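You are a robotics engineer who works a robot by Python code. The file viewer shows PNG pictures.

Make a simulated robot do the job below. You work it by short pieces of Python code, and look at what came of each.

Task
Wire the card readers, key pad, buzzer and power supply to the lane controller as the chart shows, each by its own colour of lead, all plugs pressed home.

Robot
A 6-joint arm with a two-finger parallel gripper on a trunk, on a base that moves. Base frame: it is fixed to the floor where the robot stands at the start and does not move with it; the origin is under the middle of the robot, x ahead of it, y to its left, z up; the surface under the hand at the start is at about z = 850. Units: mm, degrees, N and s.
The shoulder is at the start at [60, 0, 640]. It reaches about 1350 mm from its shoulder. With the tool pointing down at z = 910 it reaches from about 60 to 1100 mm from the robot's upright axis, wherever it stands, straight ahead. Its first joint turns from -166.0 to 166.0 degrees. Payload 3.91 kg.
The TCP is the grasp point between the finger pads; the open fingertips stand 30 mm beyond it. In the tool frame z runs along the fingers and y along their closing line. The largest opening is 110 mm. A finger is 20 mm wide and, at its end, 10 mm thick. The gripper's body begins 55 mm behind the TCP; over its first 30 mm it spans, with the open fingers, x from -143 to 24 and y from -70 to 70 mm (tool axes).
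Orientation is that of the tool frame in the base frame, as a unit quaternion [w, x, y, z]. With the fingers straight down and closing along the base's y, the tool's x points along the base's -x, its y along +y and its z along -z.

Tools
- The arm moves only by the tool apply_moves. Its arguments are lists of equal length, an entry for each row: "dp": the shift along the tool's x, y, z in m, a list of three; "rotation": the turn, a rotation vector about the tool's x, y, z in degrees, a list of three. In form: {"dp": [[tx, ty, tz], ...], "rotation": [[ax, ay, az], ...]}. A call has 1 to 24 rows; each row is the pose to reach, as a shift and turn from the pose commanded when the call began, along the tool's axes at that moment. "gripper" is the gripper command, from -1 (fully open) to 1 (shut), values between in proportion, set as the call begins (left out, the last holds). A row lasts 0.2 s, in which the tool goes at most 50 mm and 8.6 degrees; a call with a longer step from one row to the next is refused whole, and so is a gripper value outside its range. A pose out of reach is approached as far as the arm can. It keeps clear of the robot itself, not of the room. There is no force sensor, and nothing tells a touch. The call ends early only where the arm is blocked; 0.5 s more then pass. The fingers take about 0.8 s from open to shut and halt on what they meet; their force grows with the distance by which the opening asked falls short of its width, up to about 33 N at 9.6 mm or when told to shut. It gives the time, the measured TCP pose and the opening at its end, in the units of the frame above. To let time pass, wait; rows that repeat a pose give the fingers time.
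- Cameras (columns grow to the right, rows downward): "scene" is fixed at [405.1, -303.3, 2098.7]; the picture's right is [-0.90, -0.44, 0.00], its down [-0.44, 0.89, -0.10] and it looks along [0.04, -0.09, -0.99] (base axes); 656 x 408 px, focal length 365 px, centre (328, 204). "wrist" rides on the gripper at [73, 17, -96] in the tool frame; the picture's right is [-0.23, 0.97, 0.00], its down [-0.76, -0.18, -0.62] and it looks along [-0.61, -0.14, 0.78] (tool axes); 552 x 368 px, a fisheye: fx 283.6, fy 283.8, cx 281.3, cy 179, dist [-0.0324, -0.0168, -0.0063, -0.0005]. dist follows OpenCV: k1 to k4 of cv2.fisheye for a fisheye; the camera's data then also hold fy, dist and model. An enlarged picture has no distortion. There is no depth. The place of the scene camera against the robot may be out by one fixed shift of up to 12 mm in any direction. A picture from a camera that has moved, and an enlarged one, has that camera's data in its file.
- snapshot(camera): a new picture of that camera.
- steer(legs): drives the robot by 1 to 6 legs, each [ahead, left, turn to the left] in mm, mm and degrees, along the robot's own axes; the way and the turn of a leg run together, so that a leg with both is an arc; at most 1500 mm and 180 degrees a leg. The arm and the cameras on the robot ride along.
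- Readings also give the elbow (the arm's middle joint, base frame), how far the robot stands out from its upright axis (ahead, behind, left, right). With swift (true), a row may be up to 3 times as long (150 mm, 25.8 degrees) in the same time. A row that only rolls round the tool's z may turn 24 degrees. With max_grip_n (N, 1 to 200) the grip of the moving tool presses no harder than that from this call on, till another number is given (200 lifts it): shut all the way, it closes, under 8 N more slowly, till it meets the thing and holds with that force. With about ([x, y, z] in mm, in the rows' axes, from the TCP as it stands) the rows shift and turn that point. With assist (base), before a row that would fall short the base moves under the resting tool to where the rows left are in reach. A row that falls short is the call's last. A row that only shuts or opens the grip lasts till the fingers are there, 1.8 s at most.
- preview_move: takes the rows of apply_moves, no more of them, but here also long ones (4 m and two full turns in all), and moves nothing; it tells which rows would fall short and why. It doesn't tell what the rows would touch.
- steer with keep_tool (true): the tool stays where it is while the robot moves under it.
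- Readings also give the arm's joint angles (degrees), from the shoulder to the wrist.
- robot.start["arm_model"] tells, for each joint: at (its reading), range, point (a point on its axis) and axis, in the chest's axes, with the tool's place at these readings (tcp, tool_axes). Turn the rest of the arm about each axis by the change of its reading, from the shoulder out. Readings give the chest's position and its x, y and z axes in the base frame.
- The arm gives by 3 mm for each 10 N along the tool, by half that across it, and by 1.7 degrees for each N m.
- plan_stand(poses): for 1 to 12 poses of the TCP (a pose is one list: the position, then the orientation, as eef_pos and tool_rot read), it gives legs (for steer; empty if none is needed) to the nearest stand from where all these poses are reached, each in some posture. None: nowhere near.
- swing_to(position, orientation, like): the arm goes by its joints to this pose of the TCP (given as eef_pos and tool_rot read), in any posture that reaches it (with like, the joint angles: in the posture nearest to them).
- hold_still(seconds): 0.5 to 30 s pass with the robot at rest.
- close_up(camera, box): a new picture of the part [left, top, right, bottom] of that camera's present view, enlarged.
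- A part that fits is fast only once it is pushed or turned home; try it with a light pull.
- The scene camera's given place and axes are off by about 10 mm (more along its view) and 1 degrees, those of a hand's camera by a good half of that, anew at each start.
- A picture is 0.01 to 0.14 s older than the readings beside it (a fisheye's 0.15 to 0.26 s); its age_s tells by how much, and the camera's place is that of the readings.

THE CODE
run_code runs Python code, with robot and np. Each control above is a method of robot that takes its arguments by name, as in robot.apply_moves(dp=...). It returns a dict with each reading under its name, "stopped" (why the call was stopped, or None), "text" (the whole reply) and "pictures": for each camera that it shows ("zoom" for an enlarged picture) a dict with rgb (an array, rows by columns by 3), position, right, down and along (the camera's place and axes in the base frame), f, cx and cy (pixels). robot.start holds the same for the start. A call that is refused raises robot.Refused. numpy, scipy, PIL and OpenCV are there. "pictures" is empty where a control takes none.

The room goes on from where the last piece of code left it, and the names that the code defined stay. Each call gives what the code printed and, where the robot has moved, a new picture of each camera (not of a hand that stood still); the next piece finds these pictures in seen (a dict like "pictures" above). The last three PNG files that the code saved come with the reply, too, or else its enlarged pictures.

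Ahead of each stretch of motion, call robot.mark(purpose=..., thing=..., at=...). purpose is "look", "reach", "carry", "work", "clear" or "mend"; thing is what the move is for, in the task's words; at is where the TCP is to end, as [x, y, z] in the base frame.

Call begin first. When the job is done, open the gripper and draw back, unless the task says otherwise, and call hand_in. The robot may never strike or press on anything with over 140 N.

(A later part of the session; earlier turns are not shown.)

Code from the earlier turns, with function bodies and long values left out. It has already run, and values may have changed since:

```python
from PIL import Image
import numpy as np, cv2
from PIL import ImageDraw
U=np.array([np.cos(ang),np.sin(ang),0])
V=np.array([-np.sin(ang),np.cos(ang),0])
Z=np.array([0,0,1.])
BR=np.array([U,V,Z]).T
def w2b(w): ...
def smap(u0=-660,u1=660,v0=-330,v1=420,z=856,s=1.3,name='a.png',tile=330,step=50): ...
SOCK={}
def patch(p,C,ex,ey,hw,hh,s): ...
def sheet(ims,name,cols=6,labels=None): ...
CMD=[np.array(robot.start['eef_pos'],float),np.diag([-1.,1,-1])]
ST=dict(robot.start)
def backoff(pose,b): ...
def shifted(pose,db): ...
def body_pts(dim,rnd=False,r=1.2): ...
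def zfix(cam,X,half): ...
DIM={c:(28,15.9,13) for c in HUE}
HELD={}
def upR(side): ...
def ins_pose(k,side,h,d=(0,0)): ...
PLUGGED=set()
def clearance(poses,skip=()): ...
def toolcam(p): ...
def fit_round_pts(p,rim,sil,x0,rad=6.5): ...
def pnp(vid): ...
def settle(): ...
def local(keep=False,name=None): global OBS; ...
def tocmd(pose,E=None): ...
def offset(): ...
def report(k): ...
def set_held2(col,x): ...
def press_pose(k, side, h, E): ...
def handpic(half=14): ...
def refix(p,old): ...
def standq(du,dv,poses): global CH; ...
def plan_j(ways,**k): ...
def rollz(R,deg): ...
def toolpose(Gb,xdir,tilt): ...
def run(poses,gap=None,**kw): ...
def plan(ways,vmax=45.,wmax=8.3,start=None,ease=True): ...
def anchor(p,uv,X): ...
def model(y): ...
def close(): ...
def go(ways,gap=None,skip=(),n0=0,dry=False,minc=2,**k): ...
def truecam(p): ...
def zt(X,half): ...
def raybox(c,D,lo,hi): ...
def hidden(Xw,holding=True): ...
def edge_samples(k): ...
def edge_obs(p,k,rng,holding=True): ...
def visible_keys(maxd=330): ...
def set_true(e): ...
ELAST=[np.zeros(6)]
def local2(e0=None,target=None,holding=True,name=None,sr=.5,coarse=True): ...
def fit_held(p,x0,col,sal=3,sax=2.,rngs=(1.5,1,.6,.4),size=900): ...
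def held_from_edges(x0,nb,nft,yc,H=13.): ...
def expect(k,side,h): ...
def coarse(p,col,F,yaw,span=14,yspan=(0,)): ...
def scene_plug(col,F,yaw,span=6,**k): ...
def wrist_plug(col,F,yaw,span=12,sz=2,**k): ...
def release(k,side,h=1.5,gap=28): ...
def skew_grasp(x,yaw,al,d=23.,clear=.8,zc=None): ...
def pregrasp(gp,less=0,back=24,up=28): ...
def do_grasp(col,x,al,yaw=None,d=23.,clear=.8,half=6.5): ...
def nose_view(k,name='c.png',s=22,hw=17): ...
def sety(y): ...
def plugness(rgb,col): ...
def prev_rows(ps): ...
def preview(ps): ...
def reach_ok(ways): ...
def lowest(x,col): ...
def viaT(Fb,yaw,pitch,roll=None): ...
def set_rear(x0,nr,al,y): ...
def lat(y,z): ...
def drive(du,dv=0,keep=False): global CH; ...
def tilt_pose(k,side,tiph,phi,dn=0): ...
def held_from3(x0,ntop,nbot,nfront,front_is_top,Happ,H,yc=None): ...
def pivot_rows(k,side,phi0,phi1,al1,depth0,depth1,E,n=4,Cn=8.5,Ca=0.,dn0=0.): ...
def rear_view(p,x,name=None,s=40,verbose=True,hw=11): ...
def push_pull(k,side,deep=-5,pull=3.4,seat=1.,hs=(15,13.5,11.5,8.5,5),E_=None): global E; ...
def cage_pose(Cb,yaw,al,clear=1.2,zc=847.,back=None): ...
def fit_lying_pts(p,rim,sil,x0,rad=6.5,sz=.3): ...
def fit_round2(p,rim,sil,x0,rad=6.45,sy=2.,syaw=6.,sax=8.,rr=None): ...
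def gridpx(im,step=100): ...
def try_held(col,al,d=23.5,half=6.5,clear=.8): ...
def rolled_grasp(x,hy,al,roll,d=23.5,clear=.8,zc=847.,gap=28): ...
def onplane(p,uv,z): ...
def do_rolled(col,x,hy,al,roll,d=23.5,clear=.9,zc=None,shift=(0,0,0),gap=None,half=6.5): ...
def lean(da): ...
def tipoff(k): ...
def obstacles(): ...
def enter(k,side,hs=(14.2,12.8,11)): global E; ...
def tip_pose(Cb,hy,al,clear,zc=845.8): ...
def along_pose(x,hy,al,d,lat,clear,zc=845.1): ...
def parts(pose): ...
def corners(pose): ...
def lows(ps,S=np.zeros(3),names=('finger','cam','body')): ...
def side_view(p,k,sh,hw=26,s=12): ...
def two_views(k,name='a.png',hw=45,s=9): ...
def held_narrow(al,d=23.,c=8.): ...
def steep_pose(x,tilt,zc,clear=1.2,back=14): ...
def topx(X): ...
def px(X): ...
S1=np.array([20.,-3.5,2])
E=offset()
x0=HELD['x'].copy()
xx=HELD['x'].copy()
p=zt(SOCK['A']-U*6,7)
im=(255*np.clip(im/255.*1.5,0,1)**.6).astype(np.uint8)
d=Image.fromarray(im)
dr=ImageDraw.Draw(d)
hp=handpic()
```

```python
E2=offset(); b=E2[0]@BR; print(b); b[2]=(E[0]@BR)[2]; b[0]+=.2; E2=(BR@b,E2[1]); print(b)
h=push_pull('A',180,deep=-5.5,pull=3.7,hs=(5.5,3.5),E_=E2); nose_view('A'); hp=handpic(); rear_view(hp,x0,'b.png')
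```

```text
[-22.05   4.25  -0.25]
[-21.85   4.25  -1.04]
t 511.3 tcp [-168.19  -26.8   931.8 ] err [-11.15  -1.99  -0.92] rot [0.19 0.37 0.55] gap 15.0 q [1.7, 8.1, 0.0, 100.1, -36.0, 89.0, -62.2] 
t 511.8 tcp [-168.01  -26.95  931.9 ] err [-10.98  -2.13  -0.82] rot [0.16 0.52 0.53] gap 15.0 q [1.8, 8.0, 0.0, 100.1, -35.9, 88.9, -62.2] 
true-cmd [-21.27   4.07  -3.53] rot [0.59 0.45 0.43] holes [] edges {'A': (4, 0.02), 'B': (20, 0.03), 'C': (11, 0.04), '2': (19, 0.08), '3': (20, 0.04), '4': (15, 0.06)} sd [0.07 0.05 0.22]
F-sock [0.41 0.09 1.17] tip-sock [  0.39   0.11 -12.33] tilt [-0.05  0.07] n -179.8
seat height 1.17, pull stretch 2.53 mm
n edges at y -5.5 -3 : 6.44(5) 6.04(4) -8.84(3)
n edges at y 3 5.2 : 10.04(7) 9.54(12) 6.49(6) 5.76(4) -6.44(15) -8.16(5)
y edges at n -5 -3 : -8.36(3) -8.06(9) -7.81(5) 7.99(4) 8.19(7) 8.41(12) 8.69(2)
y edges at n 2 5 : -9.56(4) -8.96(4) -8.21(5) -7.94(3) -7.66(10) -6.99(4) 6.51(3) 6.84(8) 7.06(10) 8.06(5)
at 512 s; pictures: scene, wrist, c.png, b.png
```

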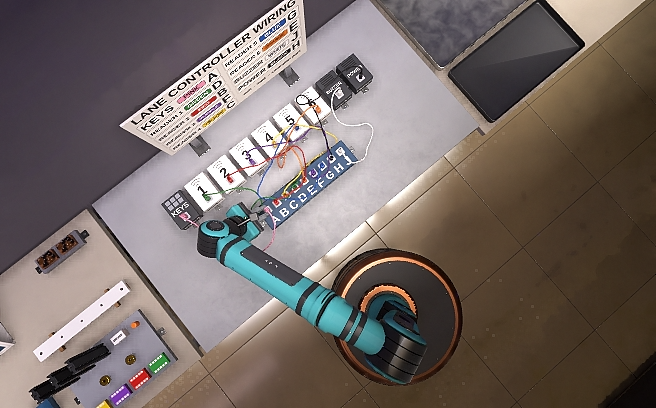

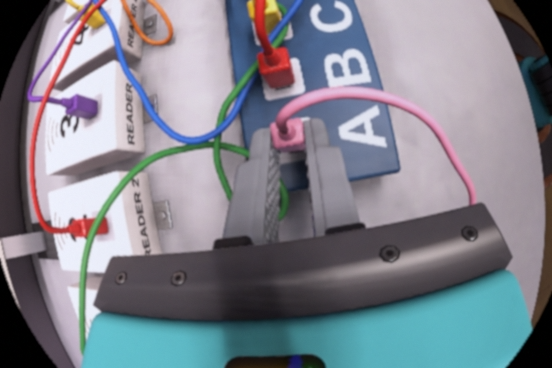

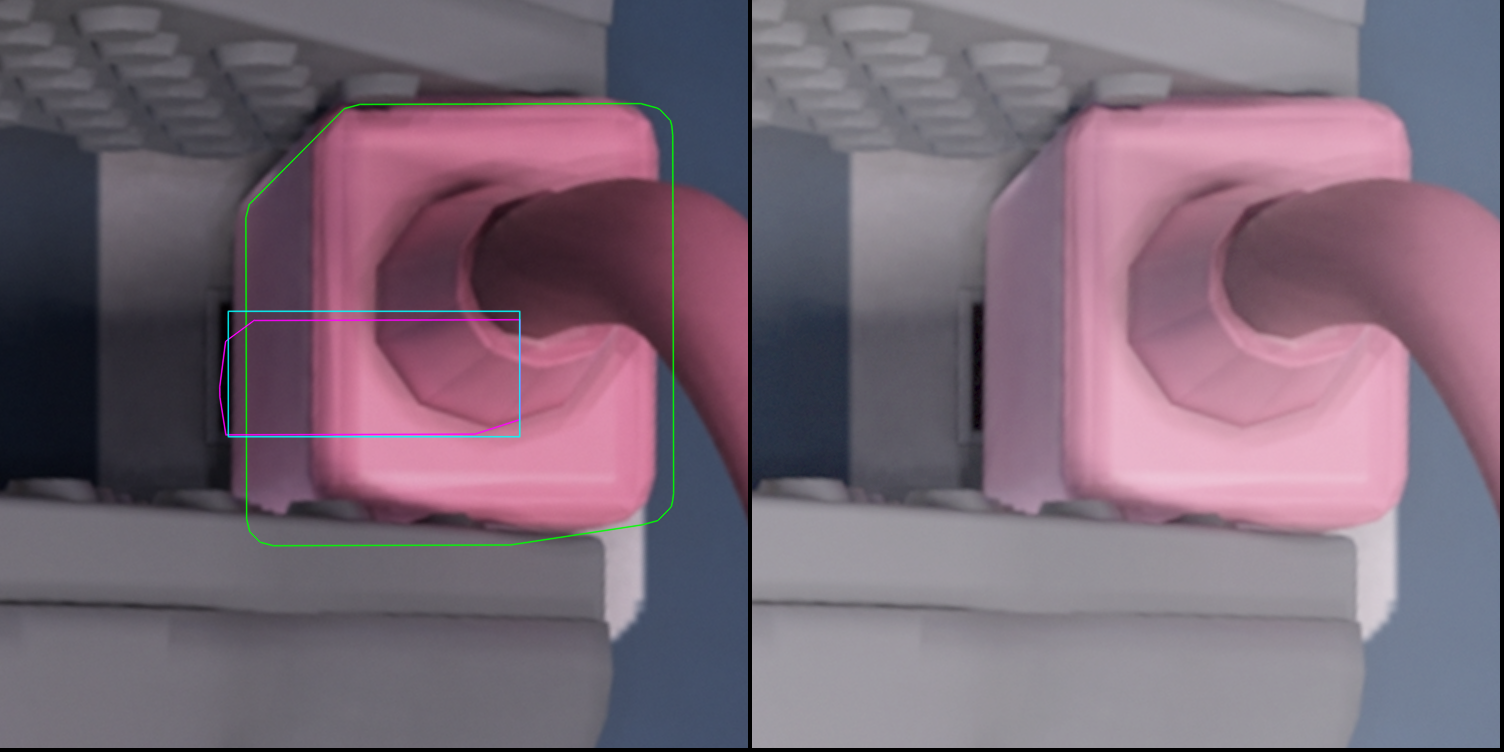

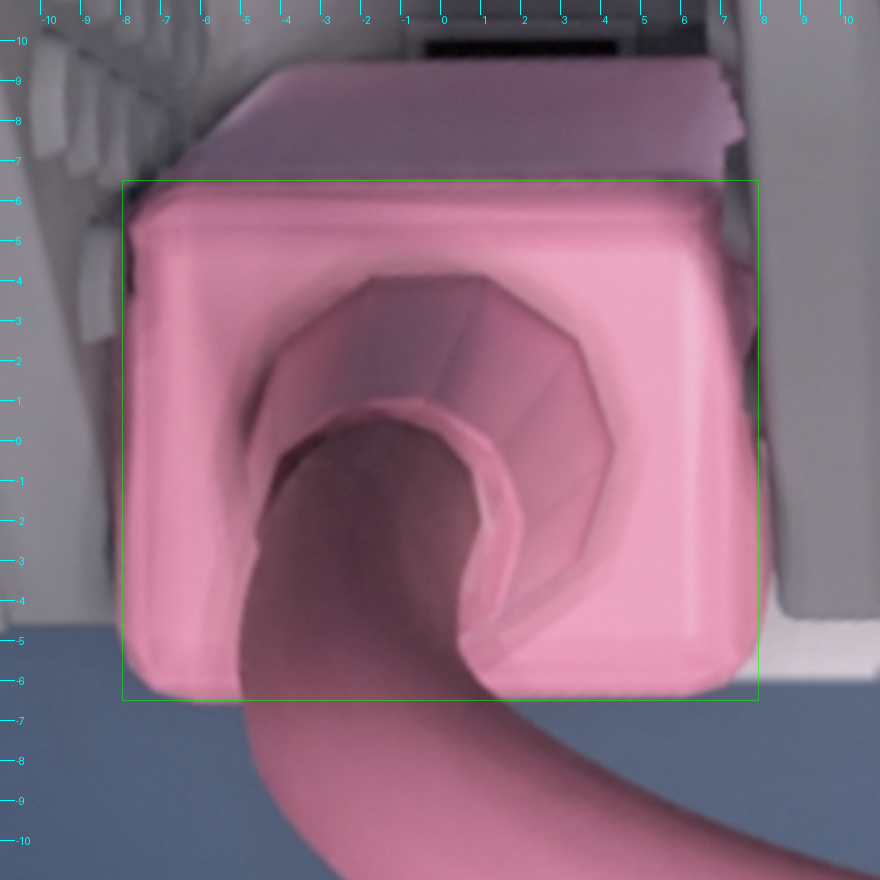

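```python
PLUGGED.add('A')
cur=press_pose('A',180,1.3,E)
bo=shifted(backoff(cur,36),[0,0,26])
fin=toolpose([-130,-190,1085],0,-25)
ways=[bo,toolpose([-155,-60,1040],0,-34),fin]
ps=go(ways,dry=True,start=cur,vmax=40); lows(ps,S1,names=('finger','bulge')); clearance([shifted(q,-S1) for q in ps[1:]])
robot.mark(purpose='clear',thing='pink plug in port A',at=[float(v) for v in fin[0]])
run([cur],gap=26)
n1=4
run(ps[:n1]); run(ps[n1:],gap=110); settle()
smap(-480,480,-300,260,z=888,s=2.0,name='a.png')
```

```text
qmin [  1. -10.   0.  91. -36.  91. -71.   0.] qmax [  3.   9.   0.  98. -24. 100. -63.   0.] maxstep [1. 3. 0. 3. 3. 3. 2. 0.]
clear [(-4.7, ('finger', 'plugA'), 0), (16.0, ('finger', 'plugB'), 0)]
rows 9
0 finger [-175    1  914] bulge [-340  -21  887]
1 finger [-188    1  948] bulge [-353  -21  921]
2 finger [-187   -6  983] bulge [-353  -27  960]
3 finger [-183  -22 1014] bulge [-350  -44  999]
4 finger [-178  -91 1038] bulge [-345  -69 1032]
5 finger [-172 -122 1056] bulge [-339 -100 1057]
6 finger [-166 -156 1068] bulge [-333 -134 1075]
7 finger [-160 -191 1073] bulge [-327 -169 1087]
8 finger [-157 -165 1074] bulge [-323 -187 1090]
clear []
t 512.6 tcp [-166.37  -29.39  931.1 ] err [-9.34 -4.58  0.78] rot [-0.13  0.15  0.6 ] gap 25.9 q [1.7, 8.1, 0.0, 100.2, -36.1, 89.2, -62.3] 
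t 514.0 tcp [-179.97  -51.67 1047.1 ] err [-7.41 -3.87  0.81] rot [-0.32  0.46  0.69] gap 25.9 q [0.8, 4.5, 0.0, 91.3, -32.5, 98.0, -68.4] 
t 515.7 tcp [-146.44 -192.98 1109.6 ] err [-5.88 -2.98  1.94] rot [-0.04  0.47  0.43] gap 110.0 q [1.6, -10.1, 0.0, 98.0, -23.2, 100.7, -70.8] 
t 516.2 tcp [-146.32 -193.25 1109.7 ] err [-5.75 -3.25  2.04] rot [-0.13  0.53  0.4 ] gap 110.0 q [1.6, -10.1, 0.0, 98.0, -23.2, 100.7, -70.8]
at 516 s; pictures: scene, wrist, a.png
```

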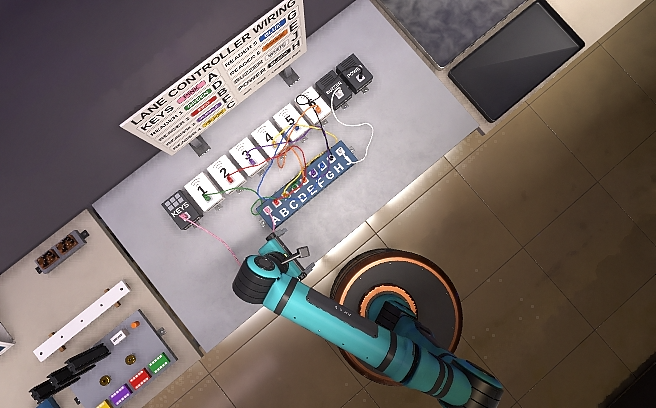

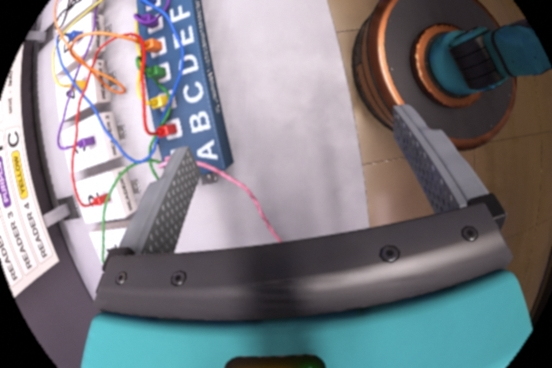

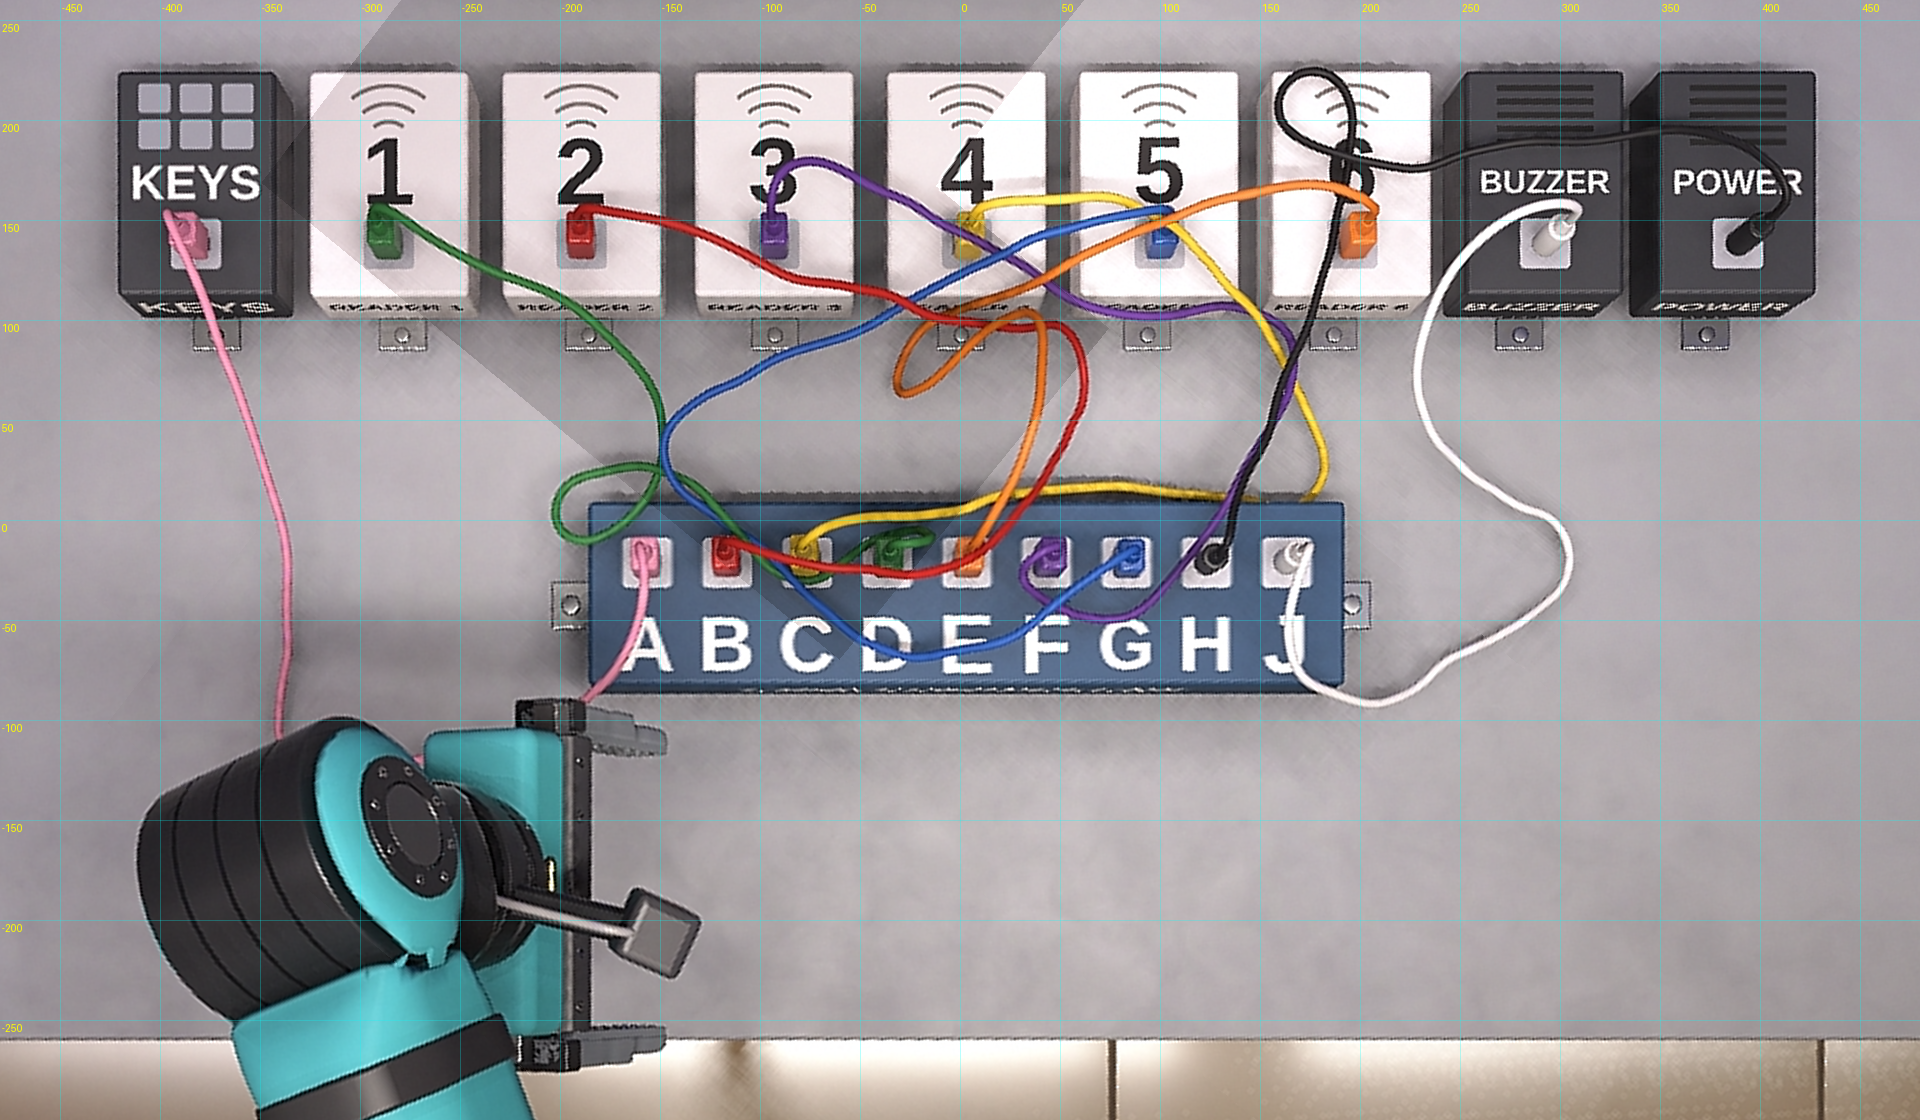

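```python
r=robot.close_up(camera='scene',box=[110,0,320,165]); im=Image.fromarray(r['pictures']['zoom']['rgb']); im=im.resize((1260,int(1260*im.size[1]/im.size[0])),Image.LANCZOS).rotate(-30,expand=True,resample=Image.BICUBIC); im.save('a.png')
ims=[]
for k in 'K123456ZPABCDEFGHJ':
    p=zfix('scene',SOCK[k]+Z*10,40); im=Image.fromarray(patch(p,SOCK[k],U,V,26,26,6).copy()); ImageDraw.Draw(im).text((4,4),k,fill=(255,255,0)); ims.append(np.array(im))
sheet(ims,'b.png',6)
try:
    e=local2(np.r_[BR@np.array([-18.,0,0]),0,0,0],holding=False)
except Exception as ex: print(ex)
ims=[]
for k in 'BCDEFG2345':
    try:
        p=zt(SOCK[k]+Z*12,36); im=Image.fromarray(patch(p,SOCK[k]+V*8,U,V,28,28,6).copy()); ImageDraw.Draw(im).text((4,4),k,fill=(255,255,0)); ims.append(np.array(im))
    except Exception as ex: print(k,ex)
sheet(ims,'c.png',5)
```

```text
true-cmd [-0.  0.  0.] rot [0. 0. 0.] holes [] edges {} sd [15. 15. 15.]
at 516 s; pictures: a.png, b.png, c.png
```

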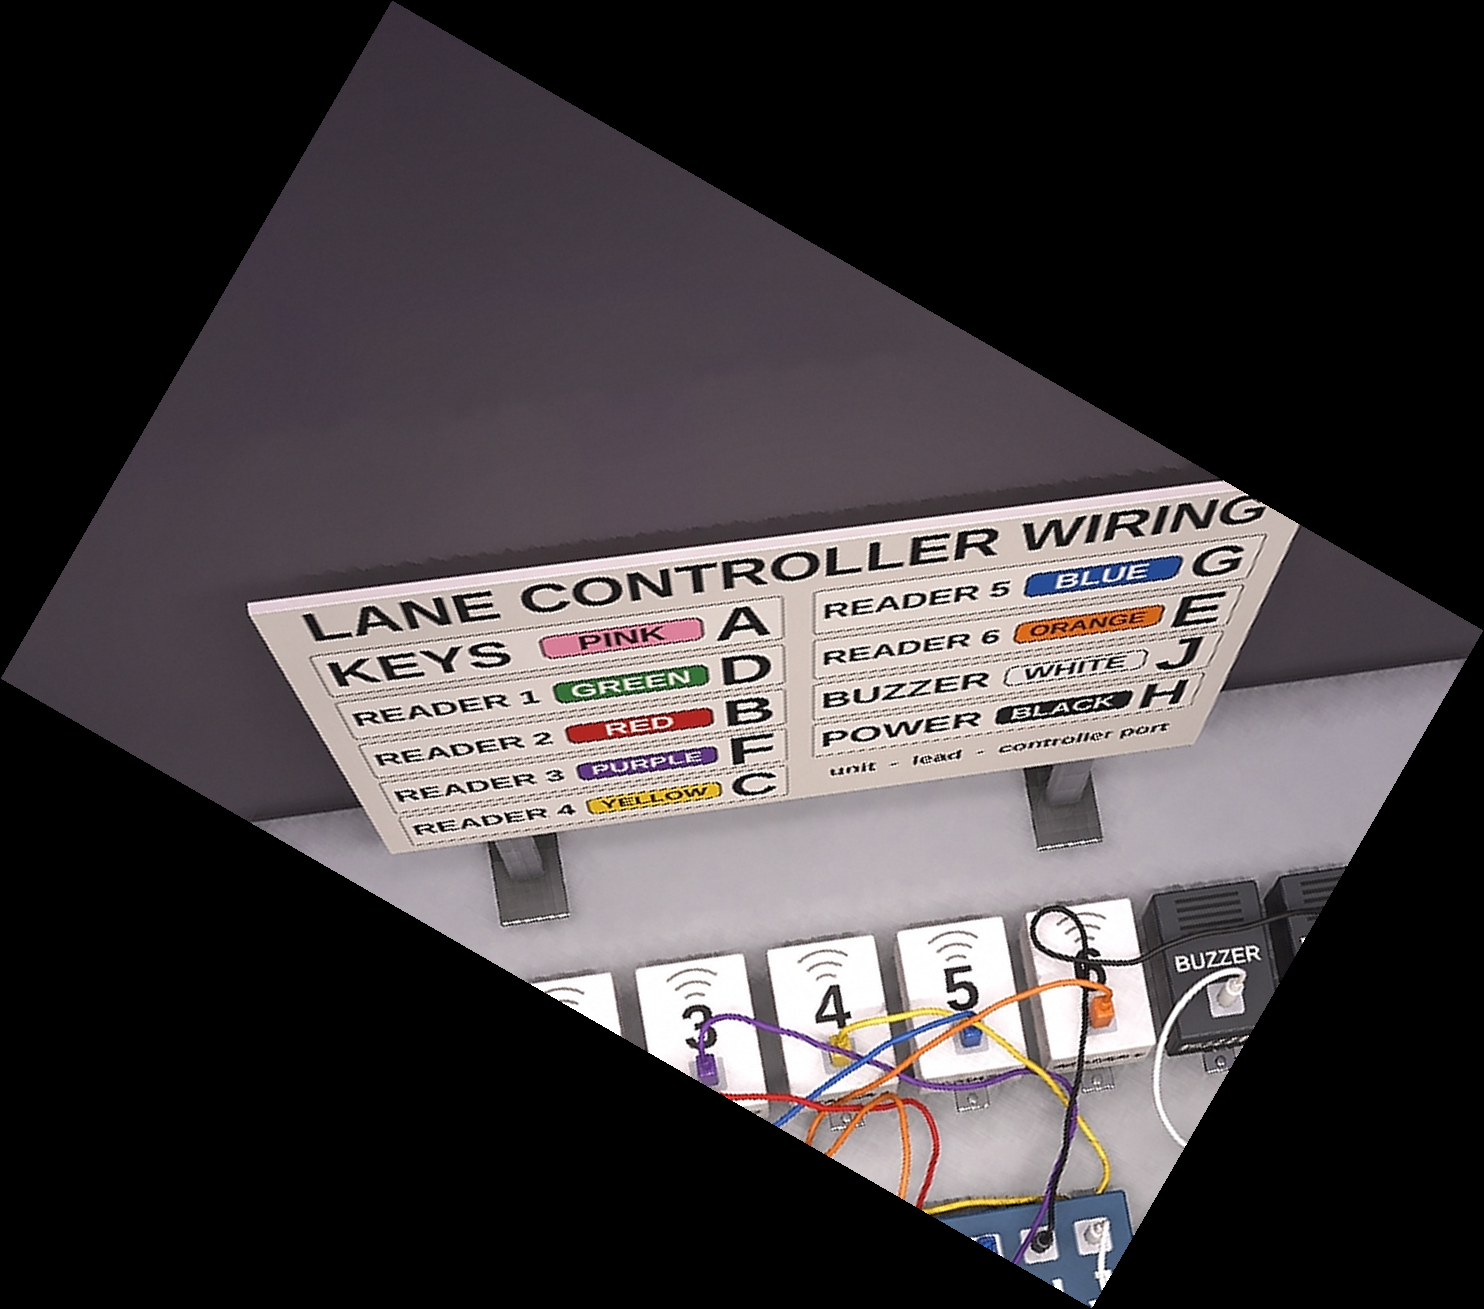

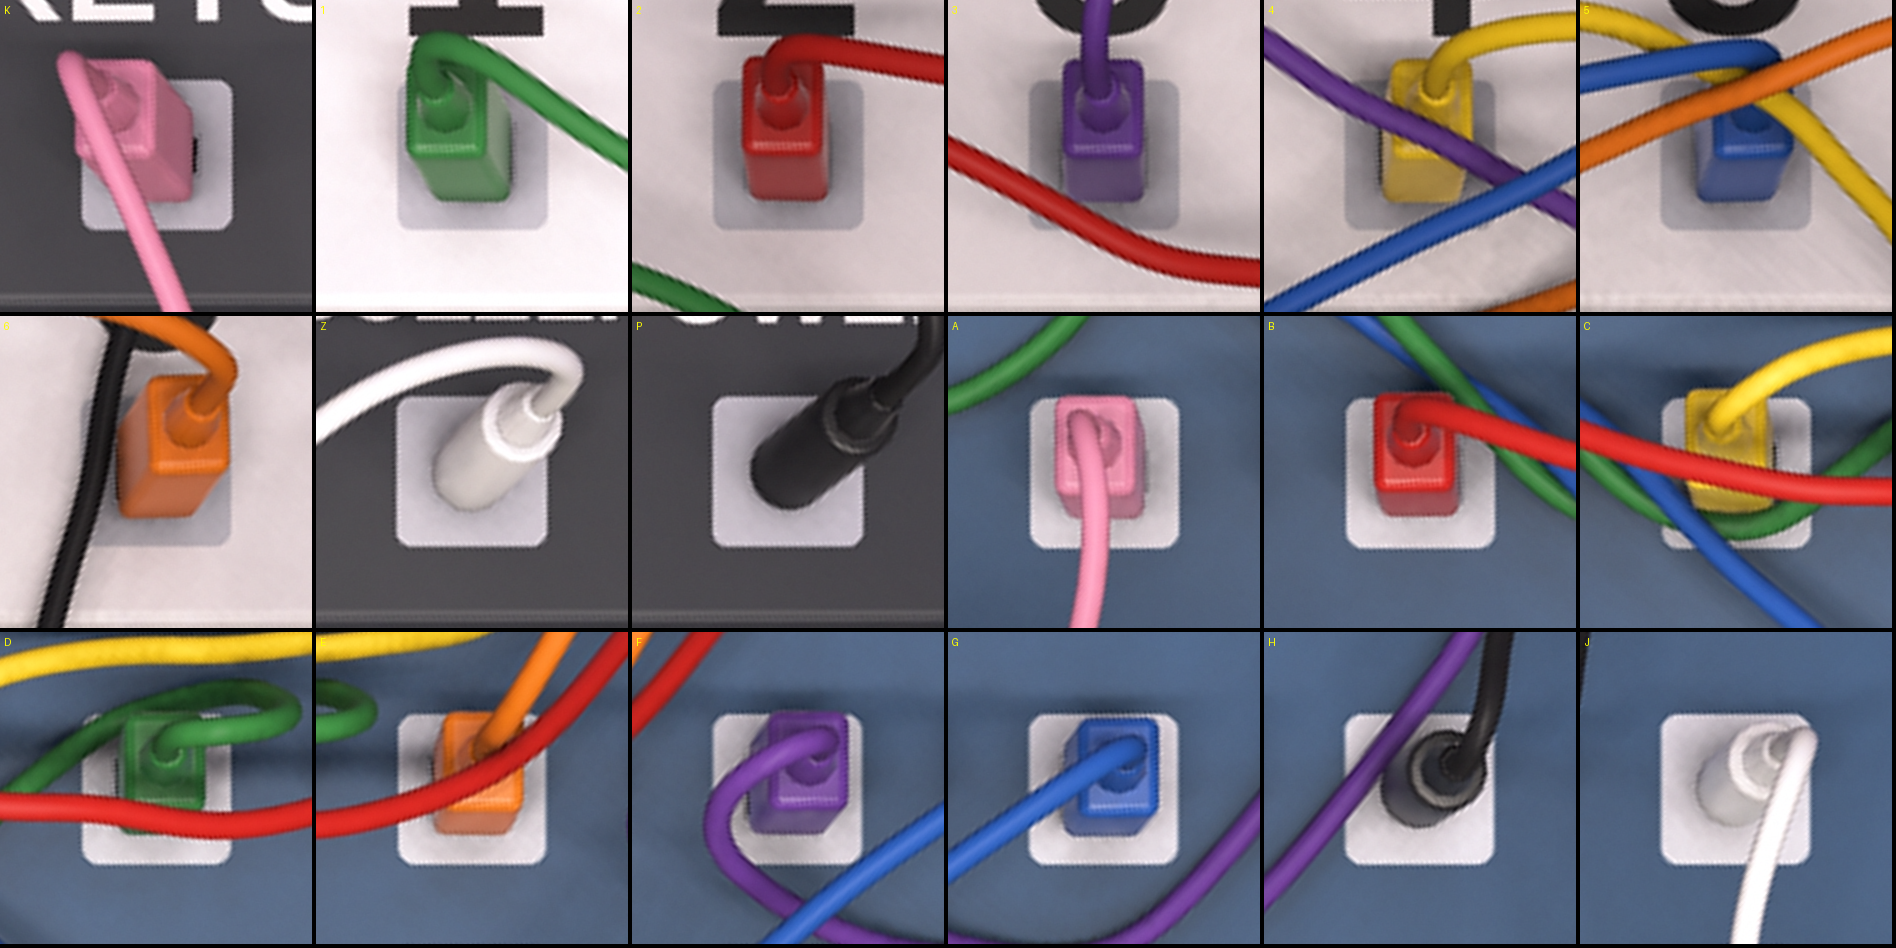

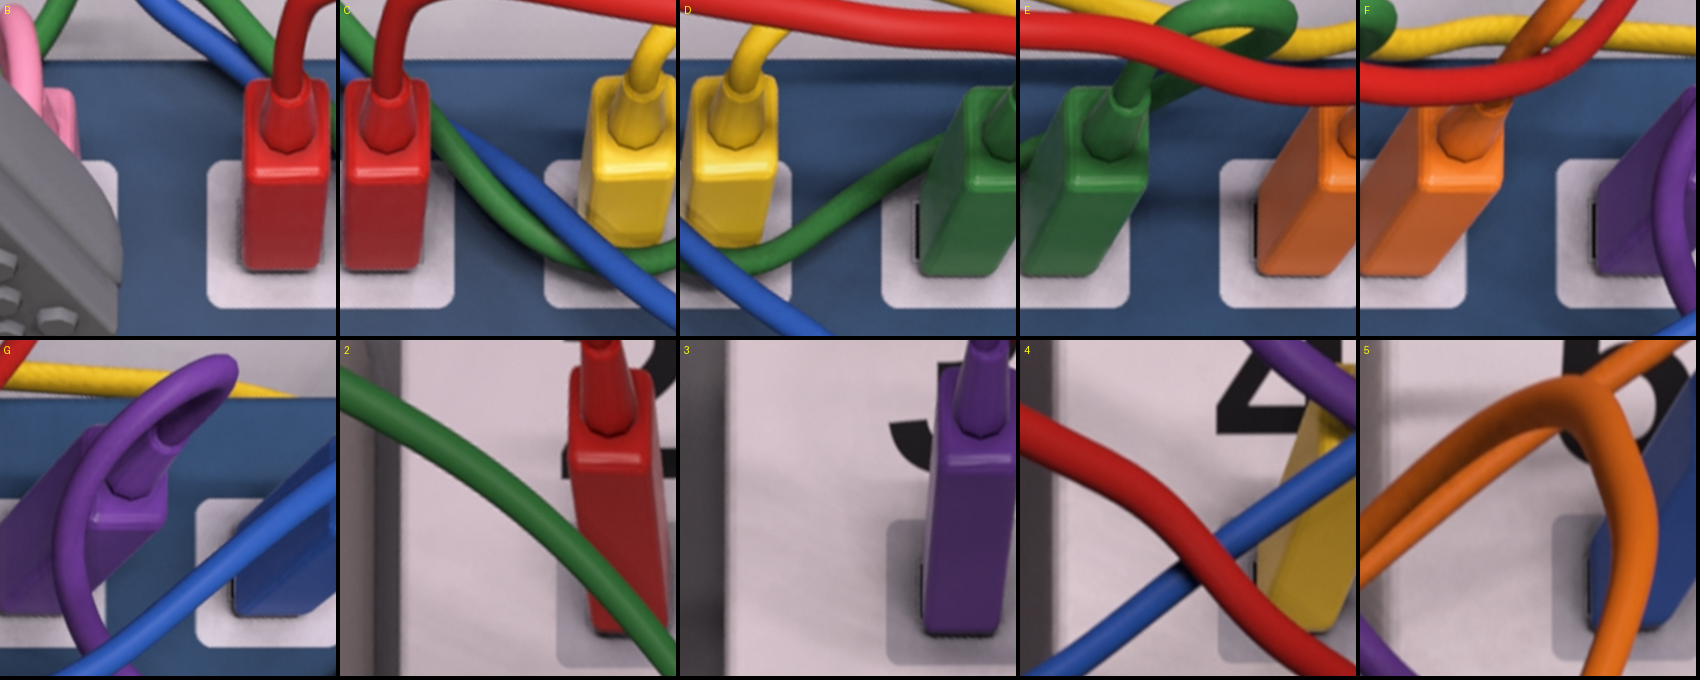

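```python
_vk=visible_keys
visible_keys=lambda: list('BCDEFG234')
e=local2(np.r_[BR@np.array([-19.5,2.9,0]),0,0,0],holding=False,coarse=False,name='a.png')
e=local2(e,holding=False,coarse=False,name='a.png')
visible_keys=_vk
ims=[];ims2=[]
for k in 'BCDEF23':
    p=zt(SOCK[k]+Z*14,26); im=Image.fromarray(patch(p,SOCK[k]-V*7.95+Z*14,U,Z,13,20,10).copy()); d=ImageDraw.Draw(im); d.text((4,4),k,fill=(255,255,0))
    for hh in (0,2,4,28,30,32): d.line([(0,(34-hh)*10),(40,(34-hh)*10)],fill=(0,255,255)); d.text((42,(34-hh)*10-5),str(hh),fill=(0,255,255))
    ims.append(np.array(im)); print(k,(p['position']-SOCK[k])@BR)
    p=zfix('scene',SOCK[k]+Z*10,30); im=Image.fromarray(patch(p,SOCK[k]+Z*1.5,U,V,13,20,10).copy()); d=ImageDraw.Draw(im)
    for vv in (-12.5,-8,12.5): d.line([(0,(20-vv)*10),(60,(20-vv)*10)],fill=(0,255,255))
    ims2.append(np.array(im))
sheet(ims+ims2,'b.png',7)
```

```text
true-cmd [-17.55  -0.61   3.41] rot [0.37 0.34 0.1 ] holes [] edges {'B': (22, 0.02), 'C': (14, 0.06), 'D': (17, 0.03), 'E': (19, 0.11), 'F': (18, 0.04), 'G': (18, 0.05), '2': (18, 0.06), '3': (23, 0.02), '4': (9, 0.07)} sd [0.14 0.17 0.26]
true-cmd [-17.53  -0.62   3.37] rot [0.38 0.34 0.11] holes [] edges {'B': (22, 0.03), 'C': (14, 0.05), 'D': (16, 0.03), 'E': (19, 0.11), 'F': (18, 0.03), 'G': (18, 0.05), '2': (18, 0.06), '3': (23, 0.03), '4': (9, 0.08)} sd [0.14 0.17 0.26]
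B [ -14.13 -183.23  343.94]
C [ -54.13 -183.24  343.94]
D [ -94.13 -183.25  343.94]
E [-134.13 -183.27  343.94]
F [-174.13 -183.28  343.94]
2 [  58.65 -342.14  343.29]
3 [ -37.73 -342.19  343.29]
at 516 s; pictures: a.png, b.png
```

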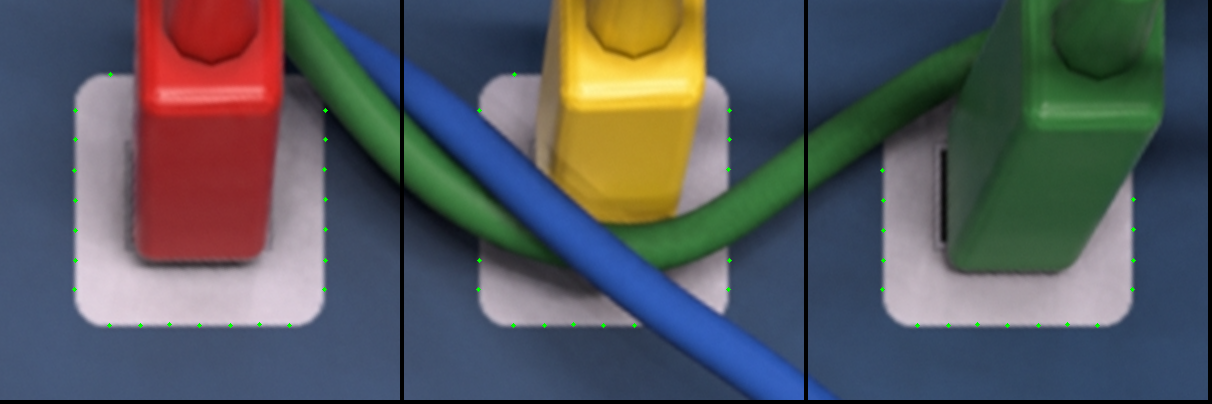

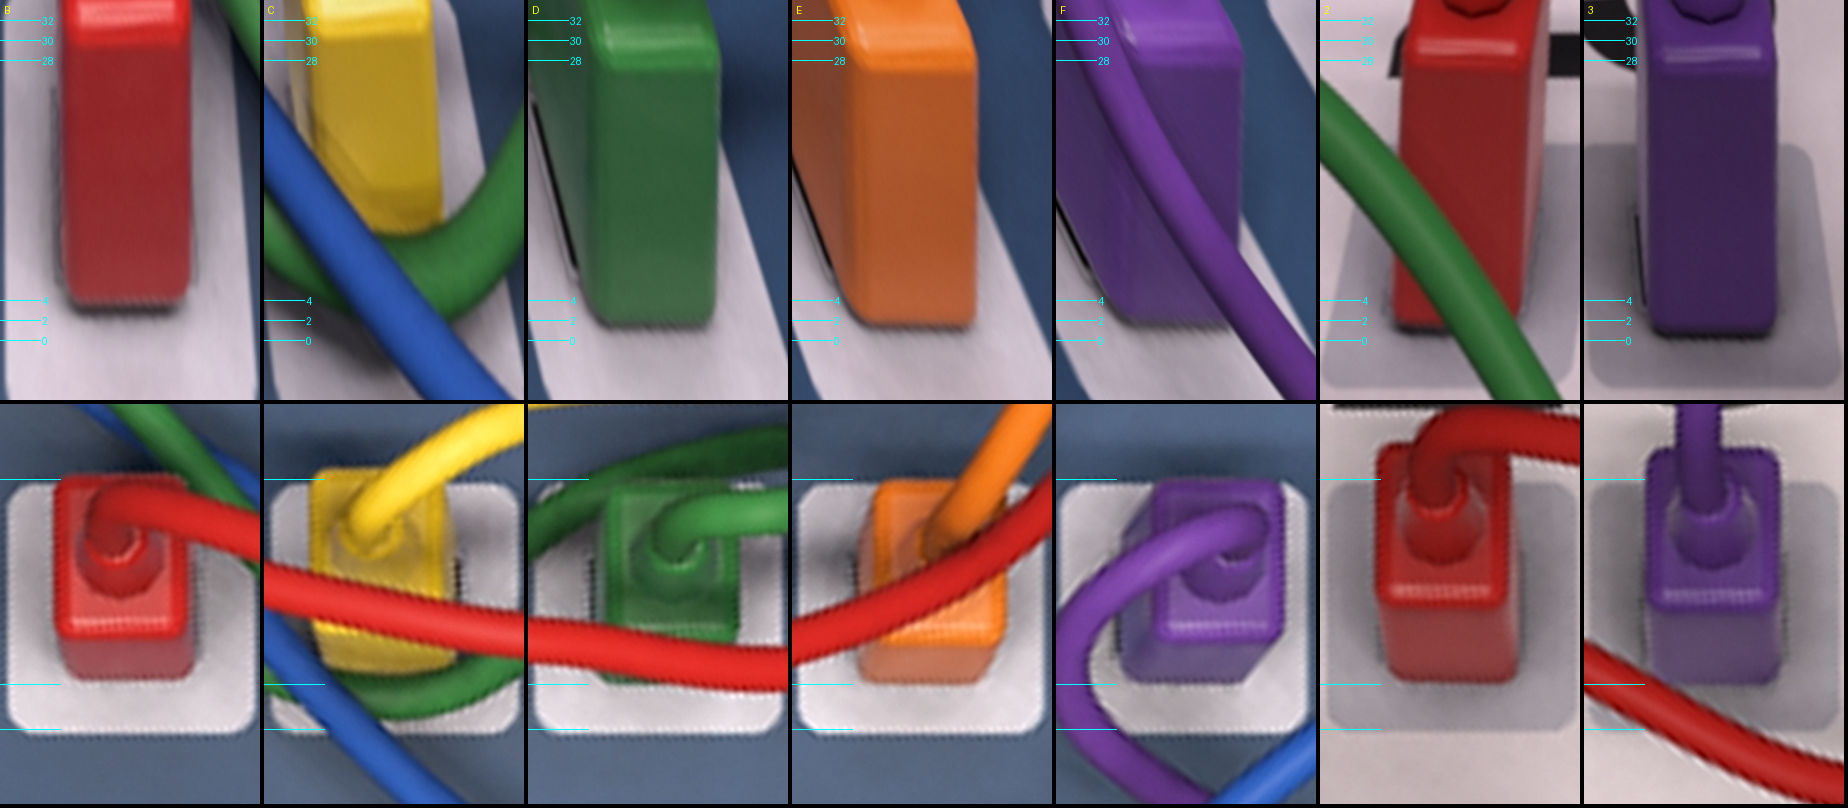

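```python
COL=dict(zip('K123456ZP',['pink','green','red','purple','yellow','blue','orange','white','black'])); COL.update(dict(zip('ADBFCGEJH',['pink','green','red','purple','yellow','blue','orange','white','black'])))
def seat_tile(p,k,h0=.5,s=14,hw=17,off=None,gam=.75):
    c=p['position']; d=(SOCK[k]-c)@BR; off=np.array([d[0],d[1]])/(-d[2])*14
    C=SOCK[k]+U*off[0]+V*off[1]
    im=patch(p,C,U,V,hw,hw,s); im=(255*(im/255.)**gam).astype(np.uint8).copy()
    def px(X):
        X=np.atleast_2d(X); X=c+(X-c)*((C[2]-c[2])/(X[:,2]-c[2]))[:,None]; b=(X-C)@BR
        return np.round(np.c_[(hw+b[:,0])*s-.5,(hw-b[:,1])*s-.5]*8).astype(np.int32)
    col=COL[k]; X=SOCK[k]+Z*h0+body_pts(DIM[col],col in('white','black'))@upR(180).T
    cv2.polylines(im,[cv2.convexHull(px(X))],True,(0,255,255) if col not in('blue','green') else (255,255,0),1,cv2.LINE_AA,3)
    cv2.polylines(im,[px(SOCK[k]+np.array([[a*12.5,b*12.5,0] for a,b in((1,1),(-1,1),(-1,-1),(1,-1))])@BR.T)],True,(255,0,255),1,cv2.LINE_AA,3)
    cv2.putText(im,k,(4,22),0,.8,(255,255,0),2); return im
SP={k:zfix('scene',SOCK[k]+Z*14,28) for k in COL}
sheet([seat_tile(SP[k],k) for k in 'ABCDEFGH'],'a.png',4)
sheet([seat_tile(SP[k],k) for k in 'K123456J'],'b.png',4)
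sheet([seat_tile(SP[k],k) for k in 'ZP'],'c.png',4)
```

```text
at 516 s; pictures: a.png, b.png, c.png
```

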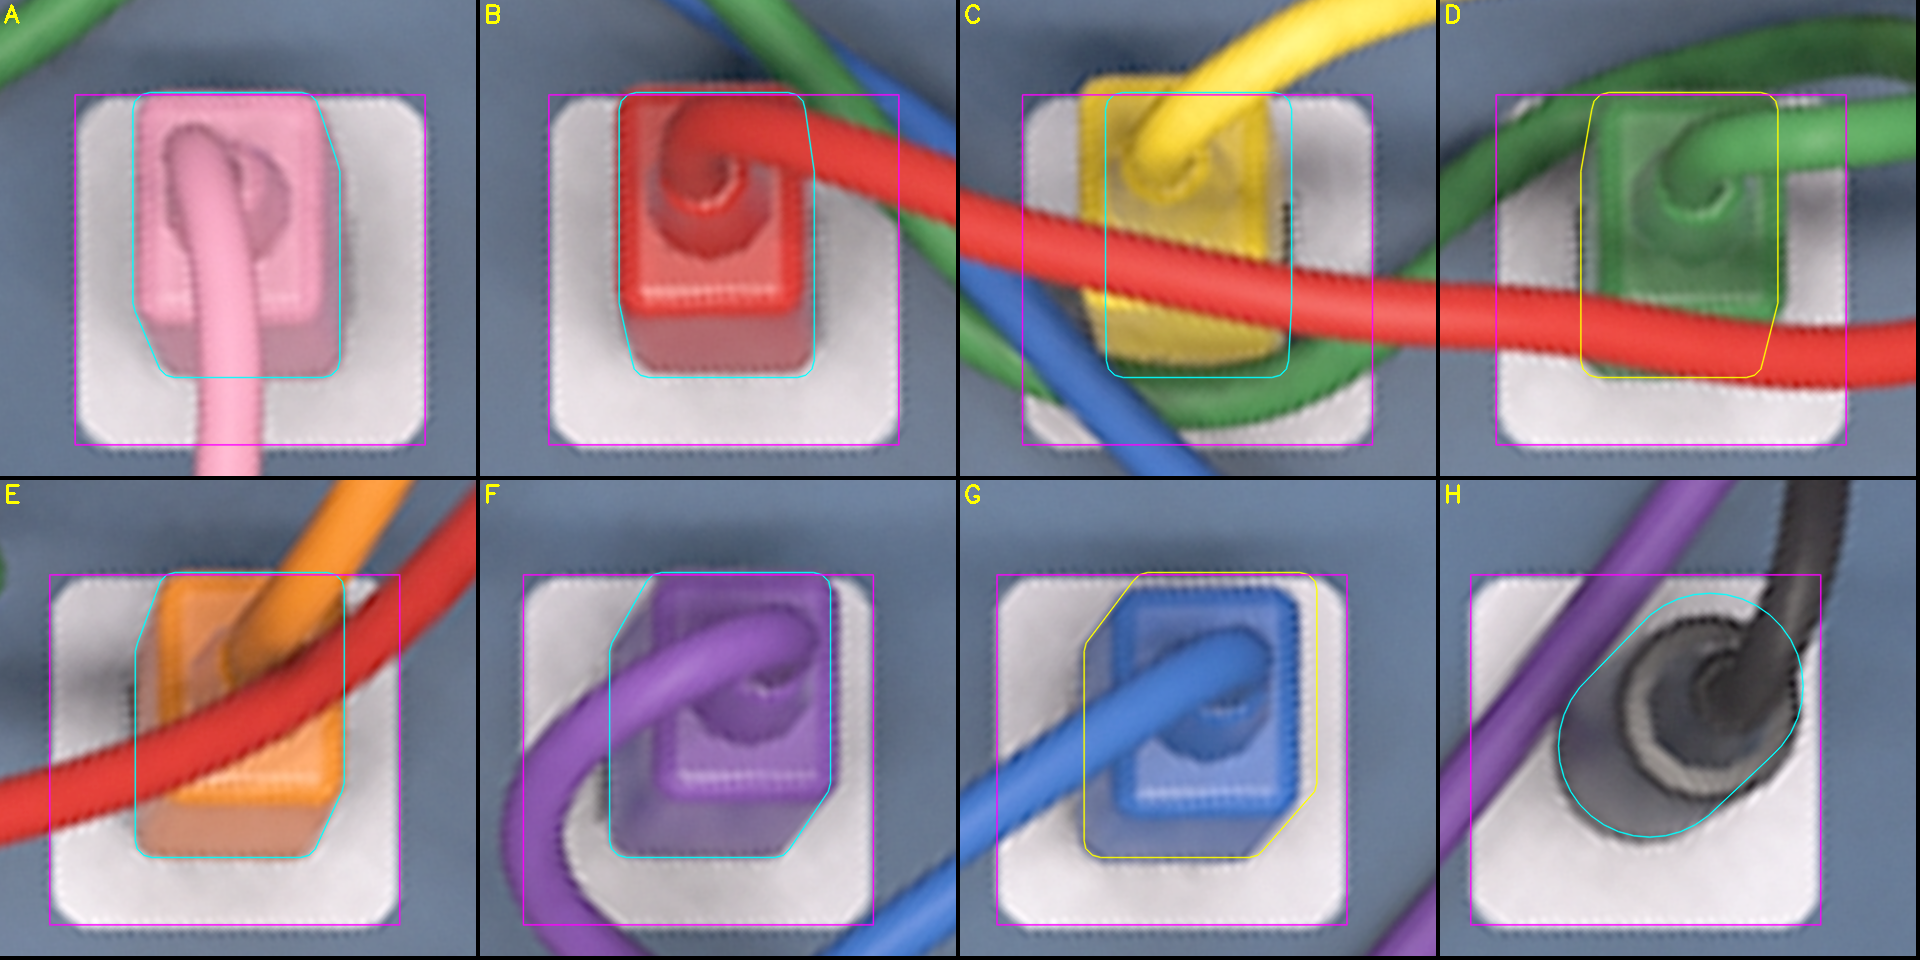

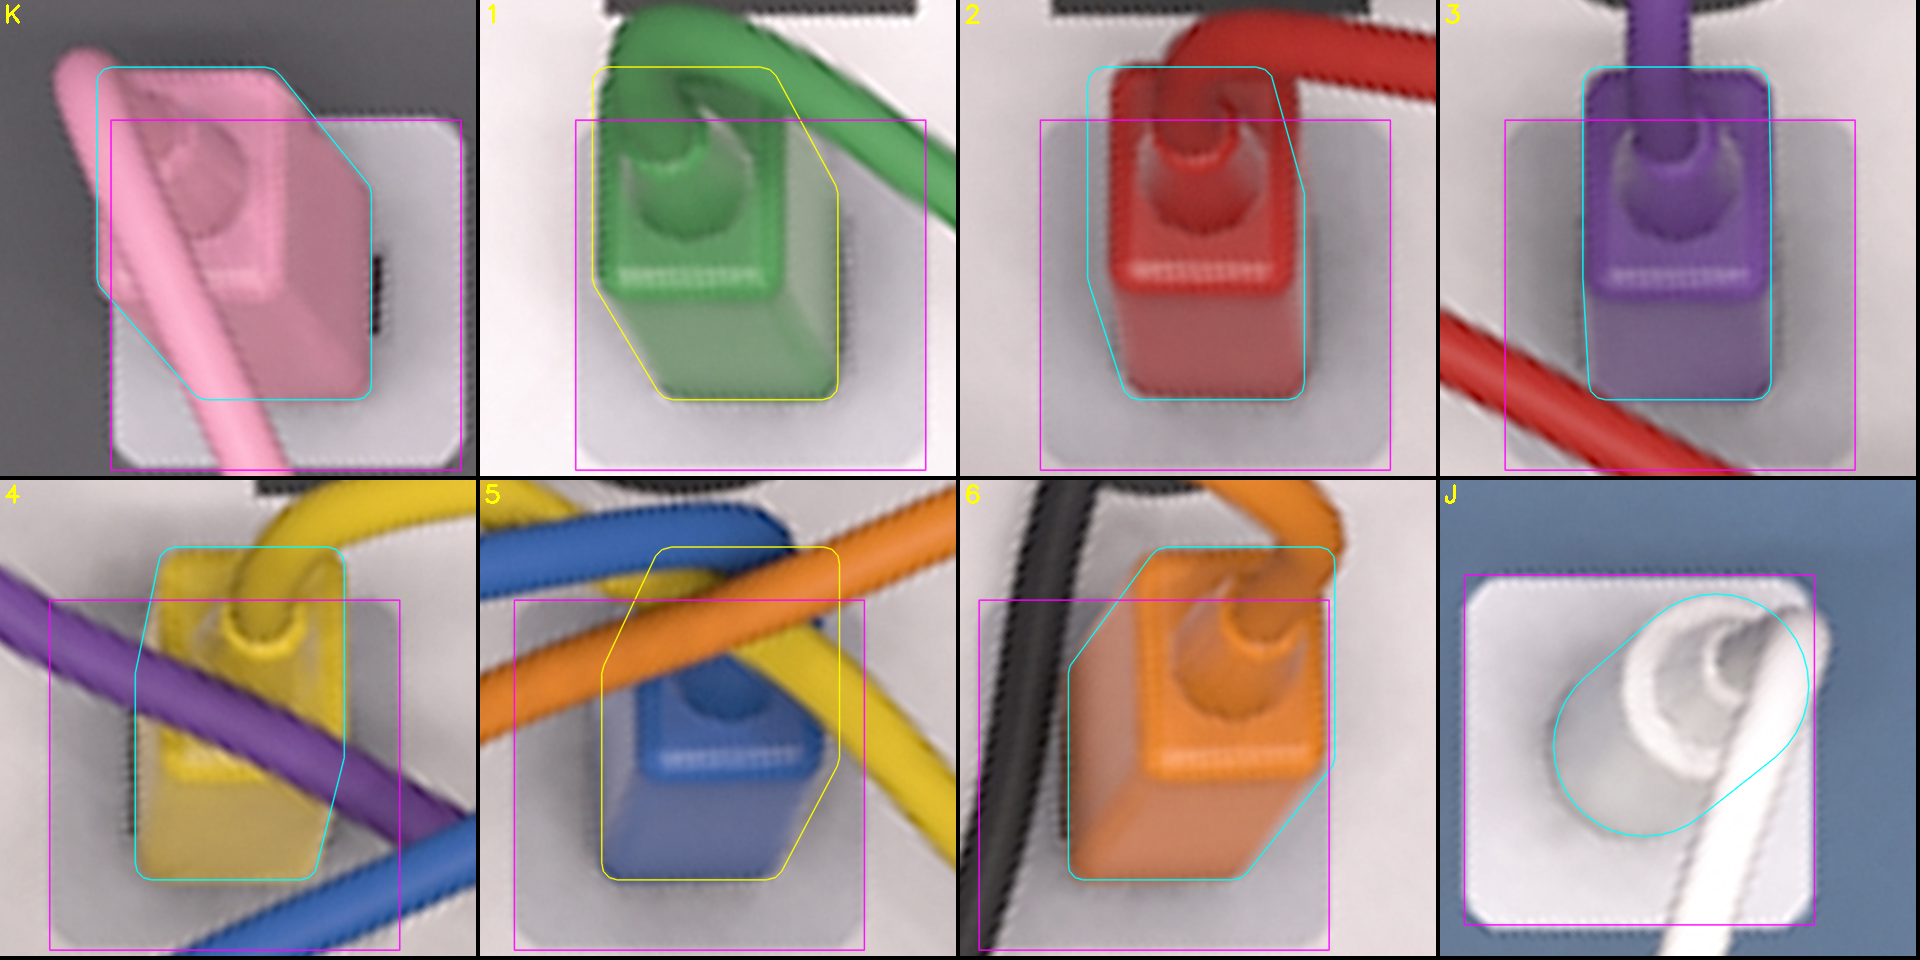

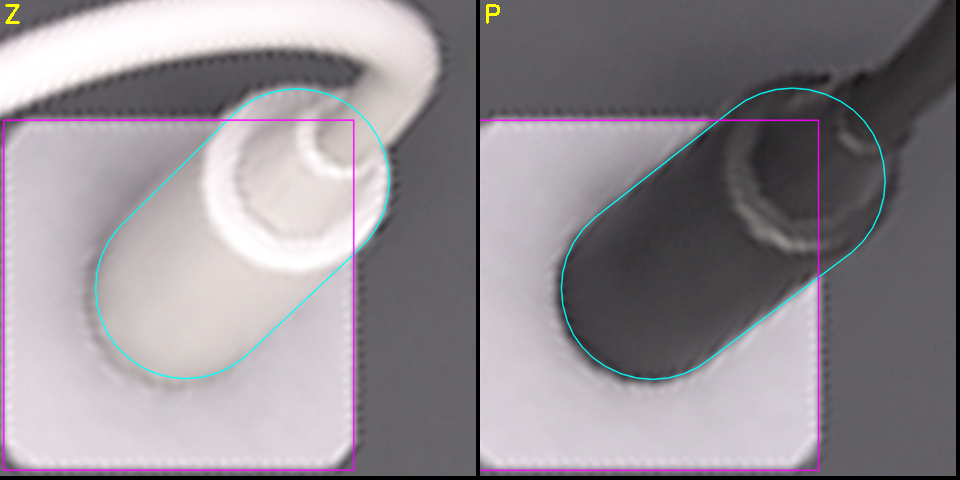

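```python
REF={k:zt(SOCK[k]+Z*14,26) for k in 'BCDEF'}; FIN=(CMD[0].copy(),CMD[1].copy()); EFIN=ELAST[0].copy()
S1=np.array([19.,-3,1])
def vpose(k,h,du=0,dv=0): return toolpose(w2b(SOCK[k])+[du,dv,h+5],0,0)   # fingertips at height h over the plate
endp=shifted(vpose('B',46,-3,0),S1)
ways=[shifted(toolpose(w2b(SOCK['B'])+[-8,-50,150],0,-6),S1),shifted(vpose('B',100,-3,0),S1),endp]
ps=go(ways,dry=True,vmax=40); lows(ps,S1,names=('finger','body','bulge','cam')); clearance([shifted(q,-S1) for q in ps],skip=('plugB',))
parts(vpose('B',21,-3)); clearance([vpose('B',21,-3)],skip=('plugB',)); clearance([vpose('C',21,3)],skip=('plugC',))
```

```text
qmin [  5.  -9.   0.  92. -21.  79. -85.   0.] qmax [ 19.   3.   0.  98.   0.  99. -73.   0.] maxstep [4. 3. 0. 4. 5. 4. 3. 0.]
clear [(4.7, ('finger', 'plugB'), 7), (8.4, ('finger', 'plugC'), 7)]
rows 8
0 finger [-152 -148 1072] body [-197 -100 1146] bulge [-317 -170 1097] cam [-112 -202 1221]
1 finger [-145 -115 1063] body [-182  -67 1141] bulge [-265 -104 1103] cam [ -90 -168 1207]
2 finger [-139  -82 1049] body [-169  -34 1130] bulge [-255  -71 1101] cam [ -71 -136 1188]
3 finger [-134  -51 1033] body [-158   -3 1116] bulge [-246  -40 1093] cam [ -55 -105 1166]
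4 finger [-131  -20 1015] body [-149   28 1099] bulge [-238   -9 1082] cam [ -44  -74 1142]
5 finger [-130    1  988] body [-144   49 1073] bulge [-234   12 1060] cam [ -31  -29 1111]
6 finger [-130    1  952] body [-144   49 1037] bulge [-234   12 1024] cam [ -31  -29 1075]
7 finger [-130    1  934] body [-144   49 1019] bulge [-234   12 1006] cam [ -31  -29 1057]
clear [(20.3, ('finger', 'plugA'), 7)]
    finger [-130.  -43.  909.] [-110.    1.  994.] low at [-130.    1.  909.]
    body [-144.  -91.  994.] [ -96.   49. 1049.] low at [-144.   49.  994.]
    bulge [-274.  -54.  981.] [-220.   12. 1049.] low at [-234.   12.  981.]
    cam [ -55.  -56. 1032.] [ -18.  -25. 1064.] low at [ -31.  -29. 1032.]
    wrist [-172.  -73. 1074.] [ -68.   31. 1189.] low at [ -68.  -21. 1074.]
clear [(19.5, ('finger', 'ctrl'), 0), (20.0, ('finger', 'plugA'), 0)]
clear [(19.5, ('finger', 'ctrl'), 0), (20.0, ('finger', 'plugD'), 0)]
at 516 s; pictures: scene, wrist, 2280_zoom.png, 2281_zoom.png, 2282_zoom.png
```

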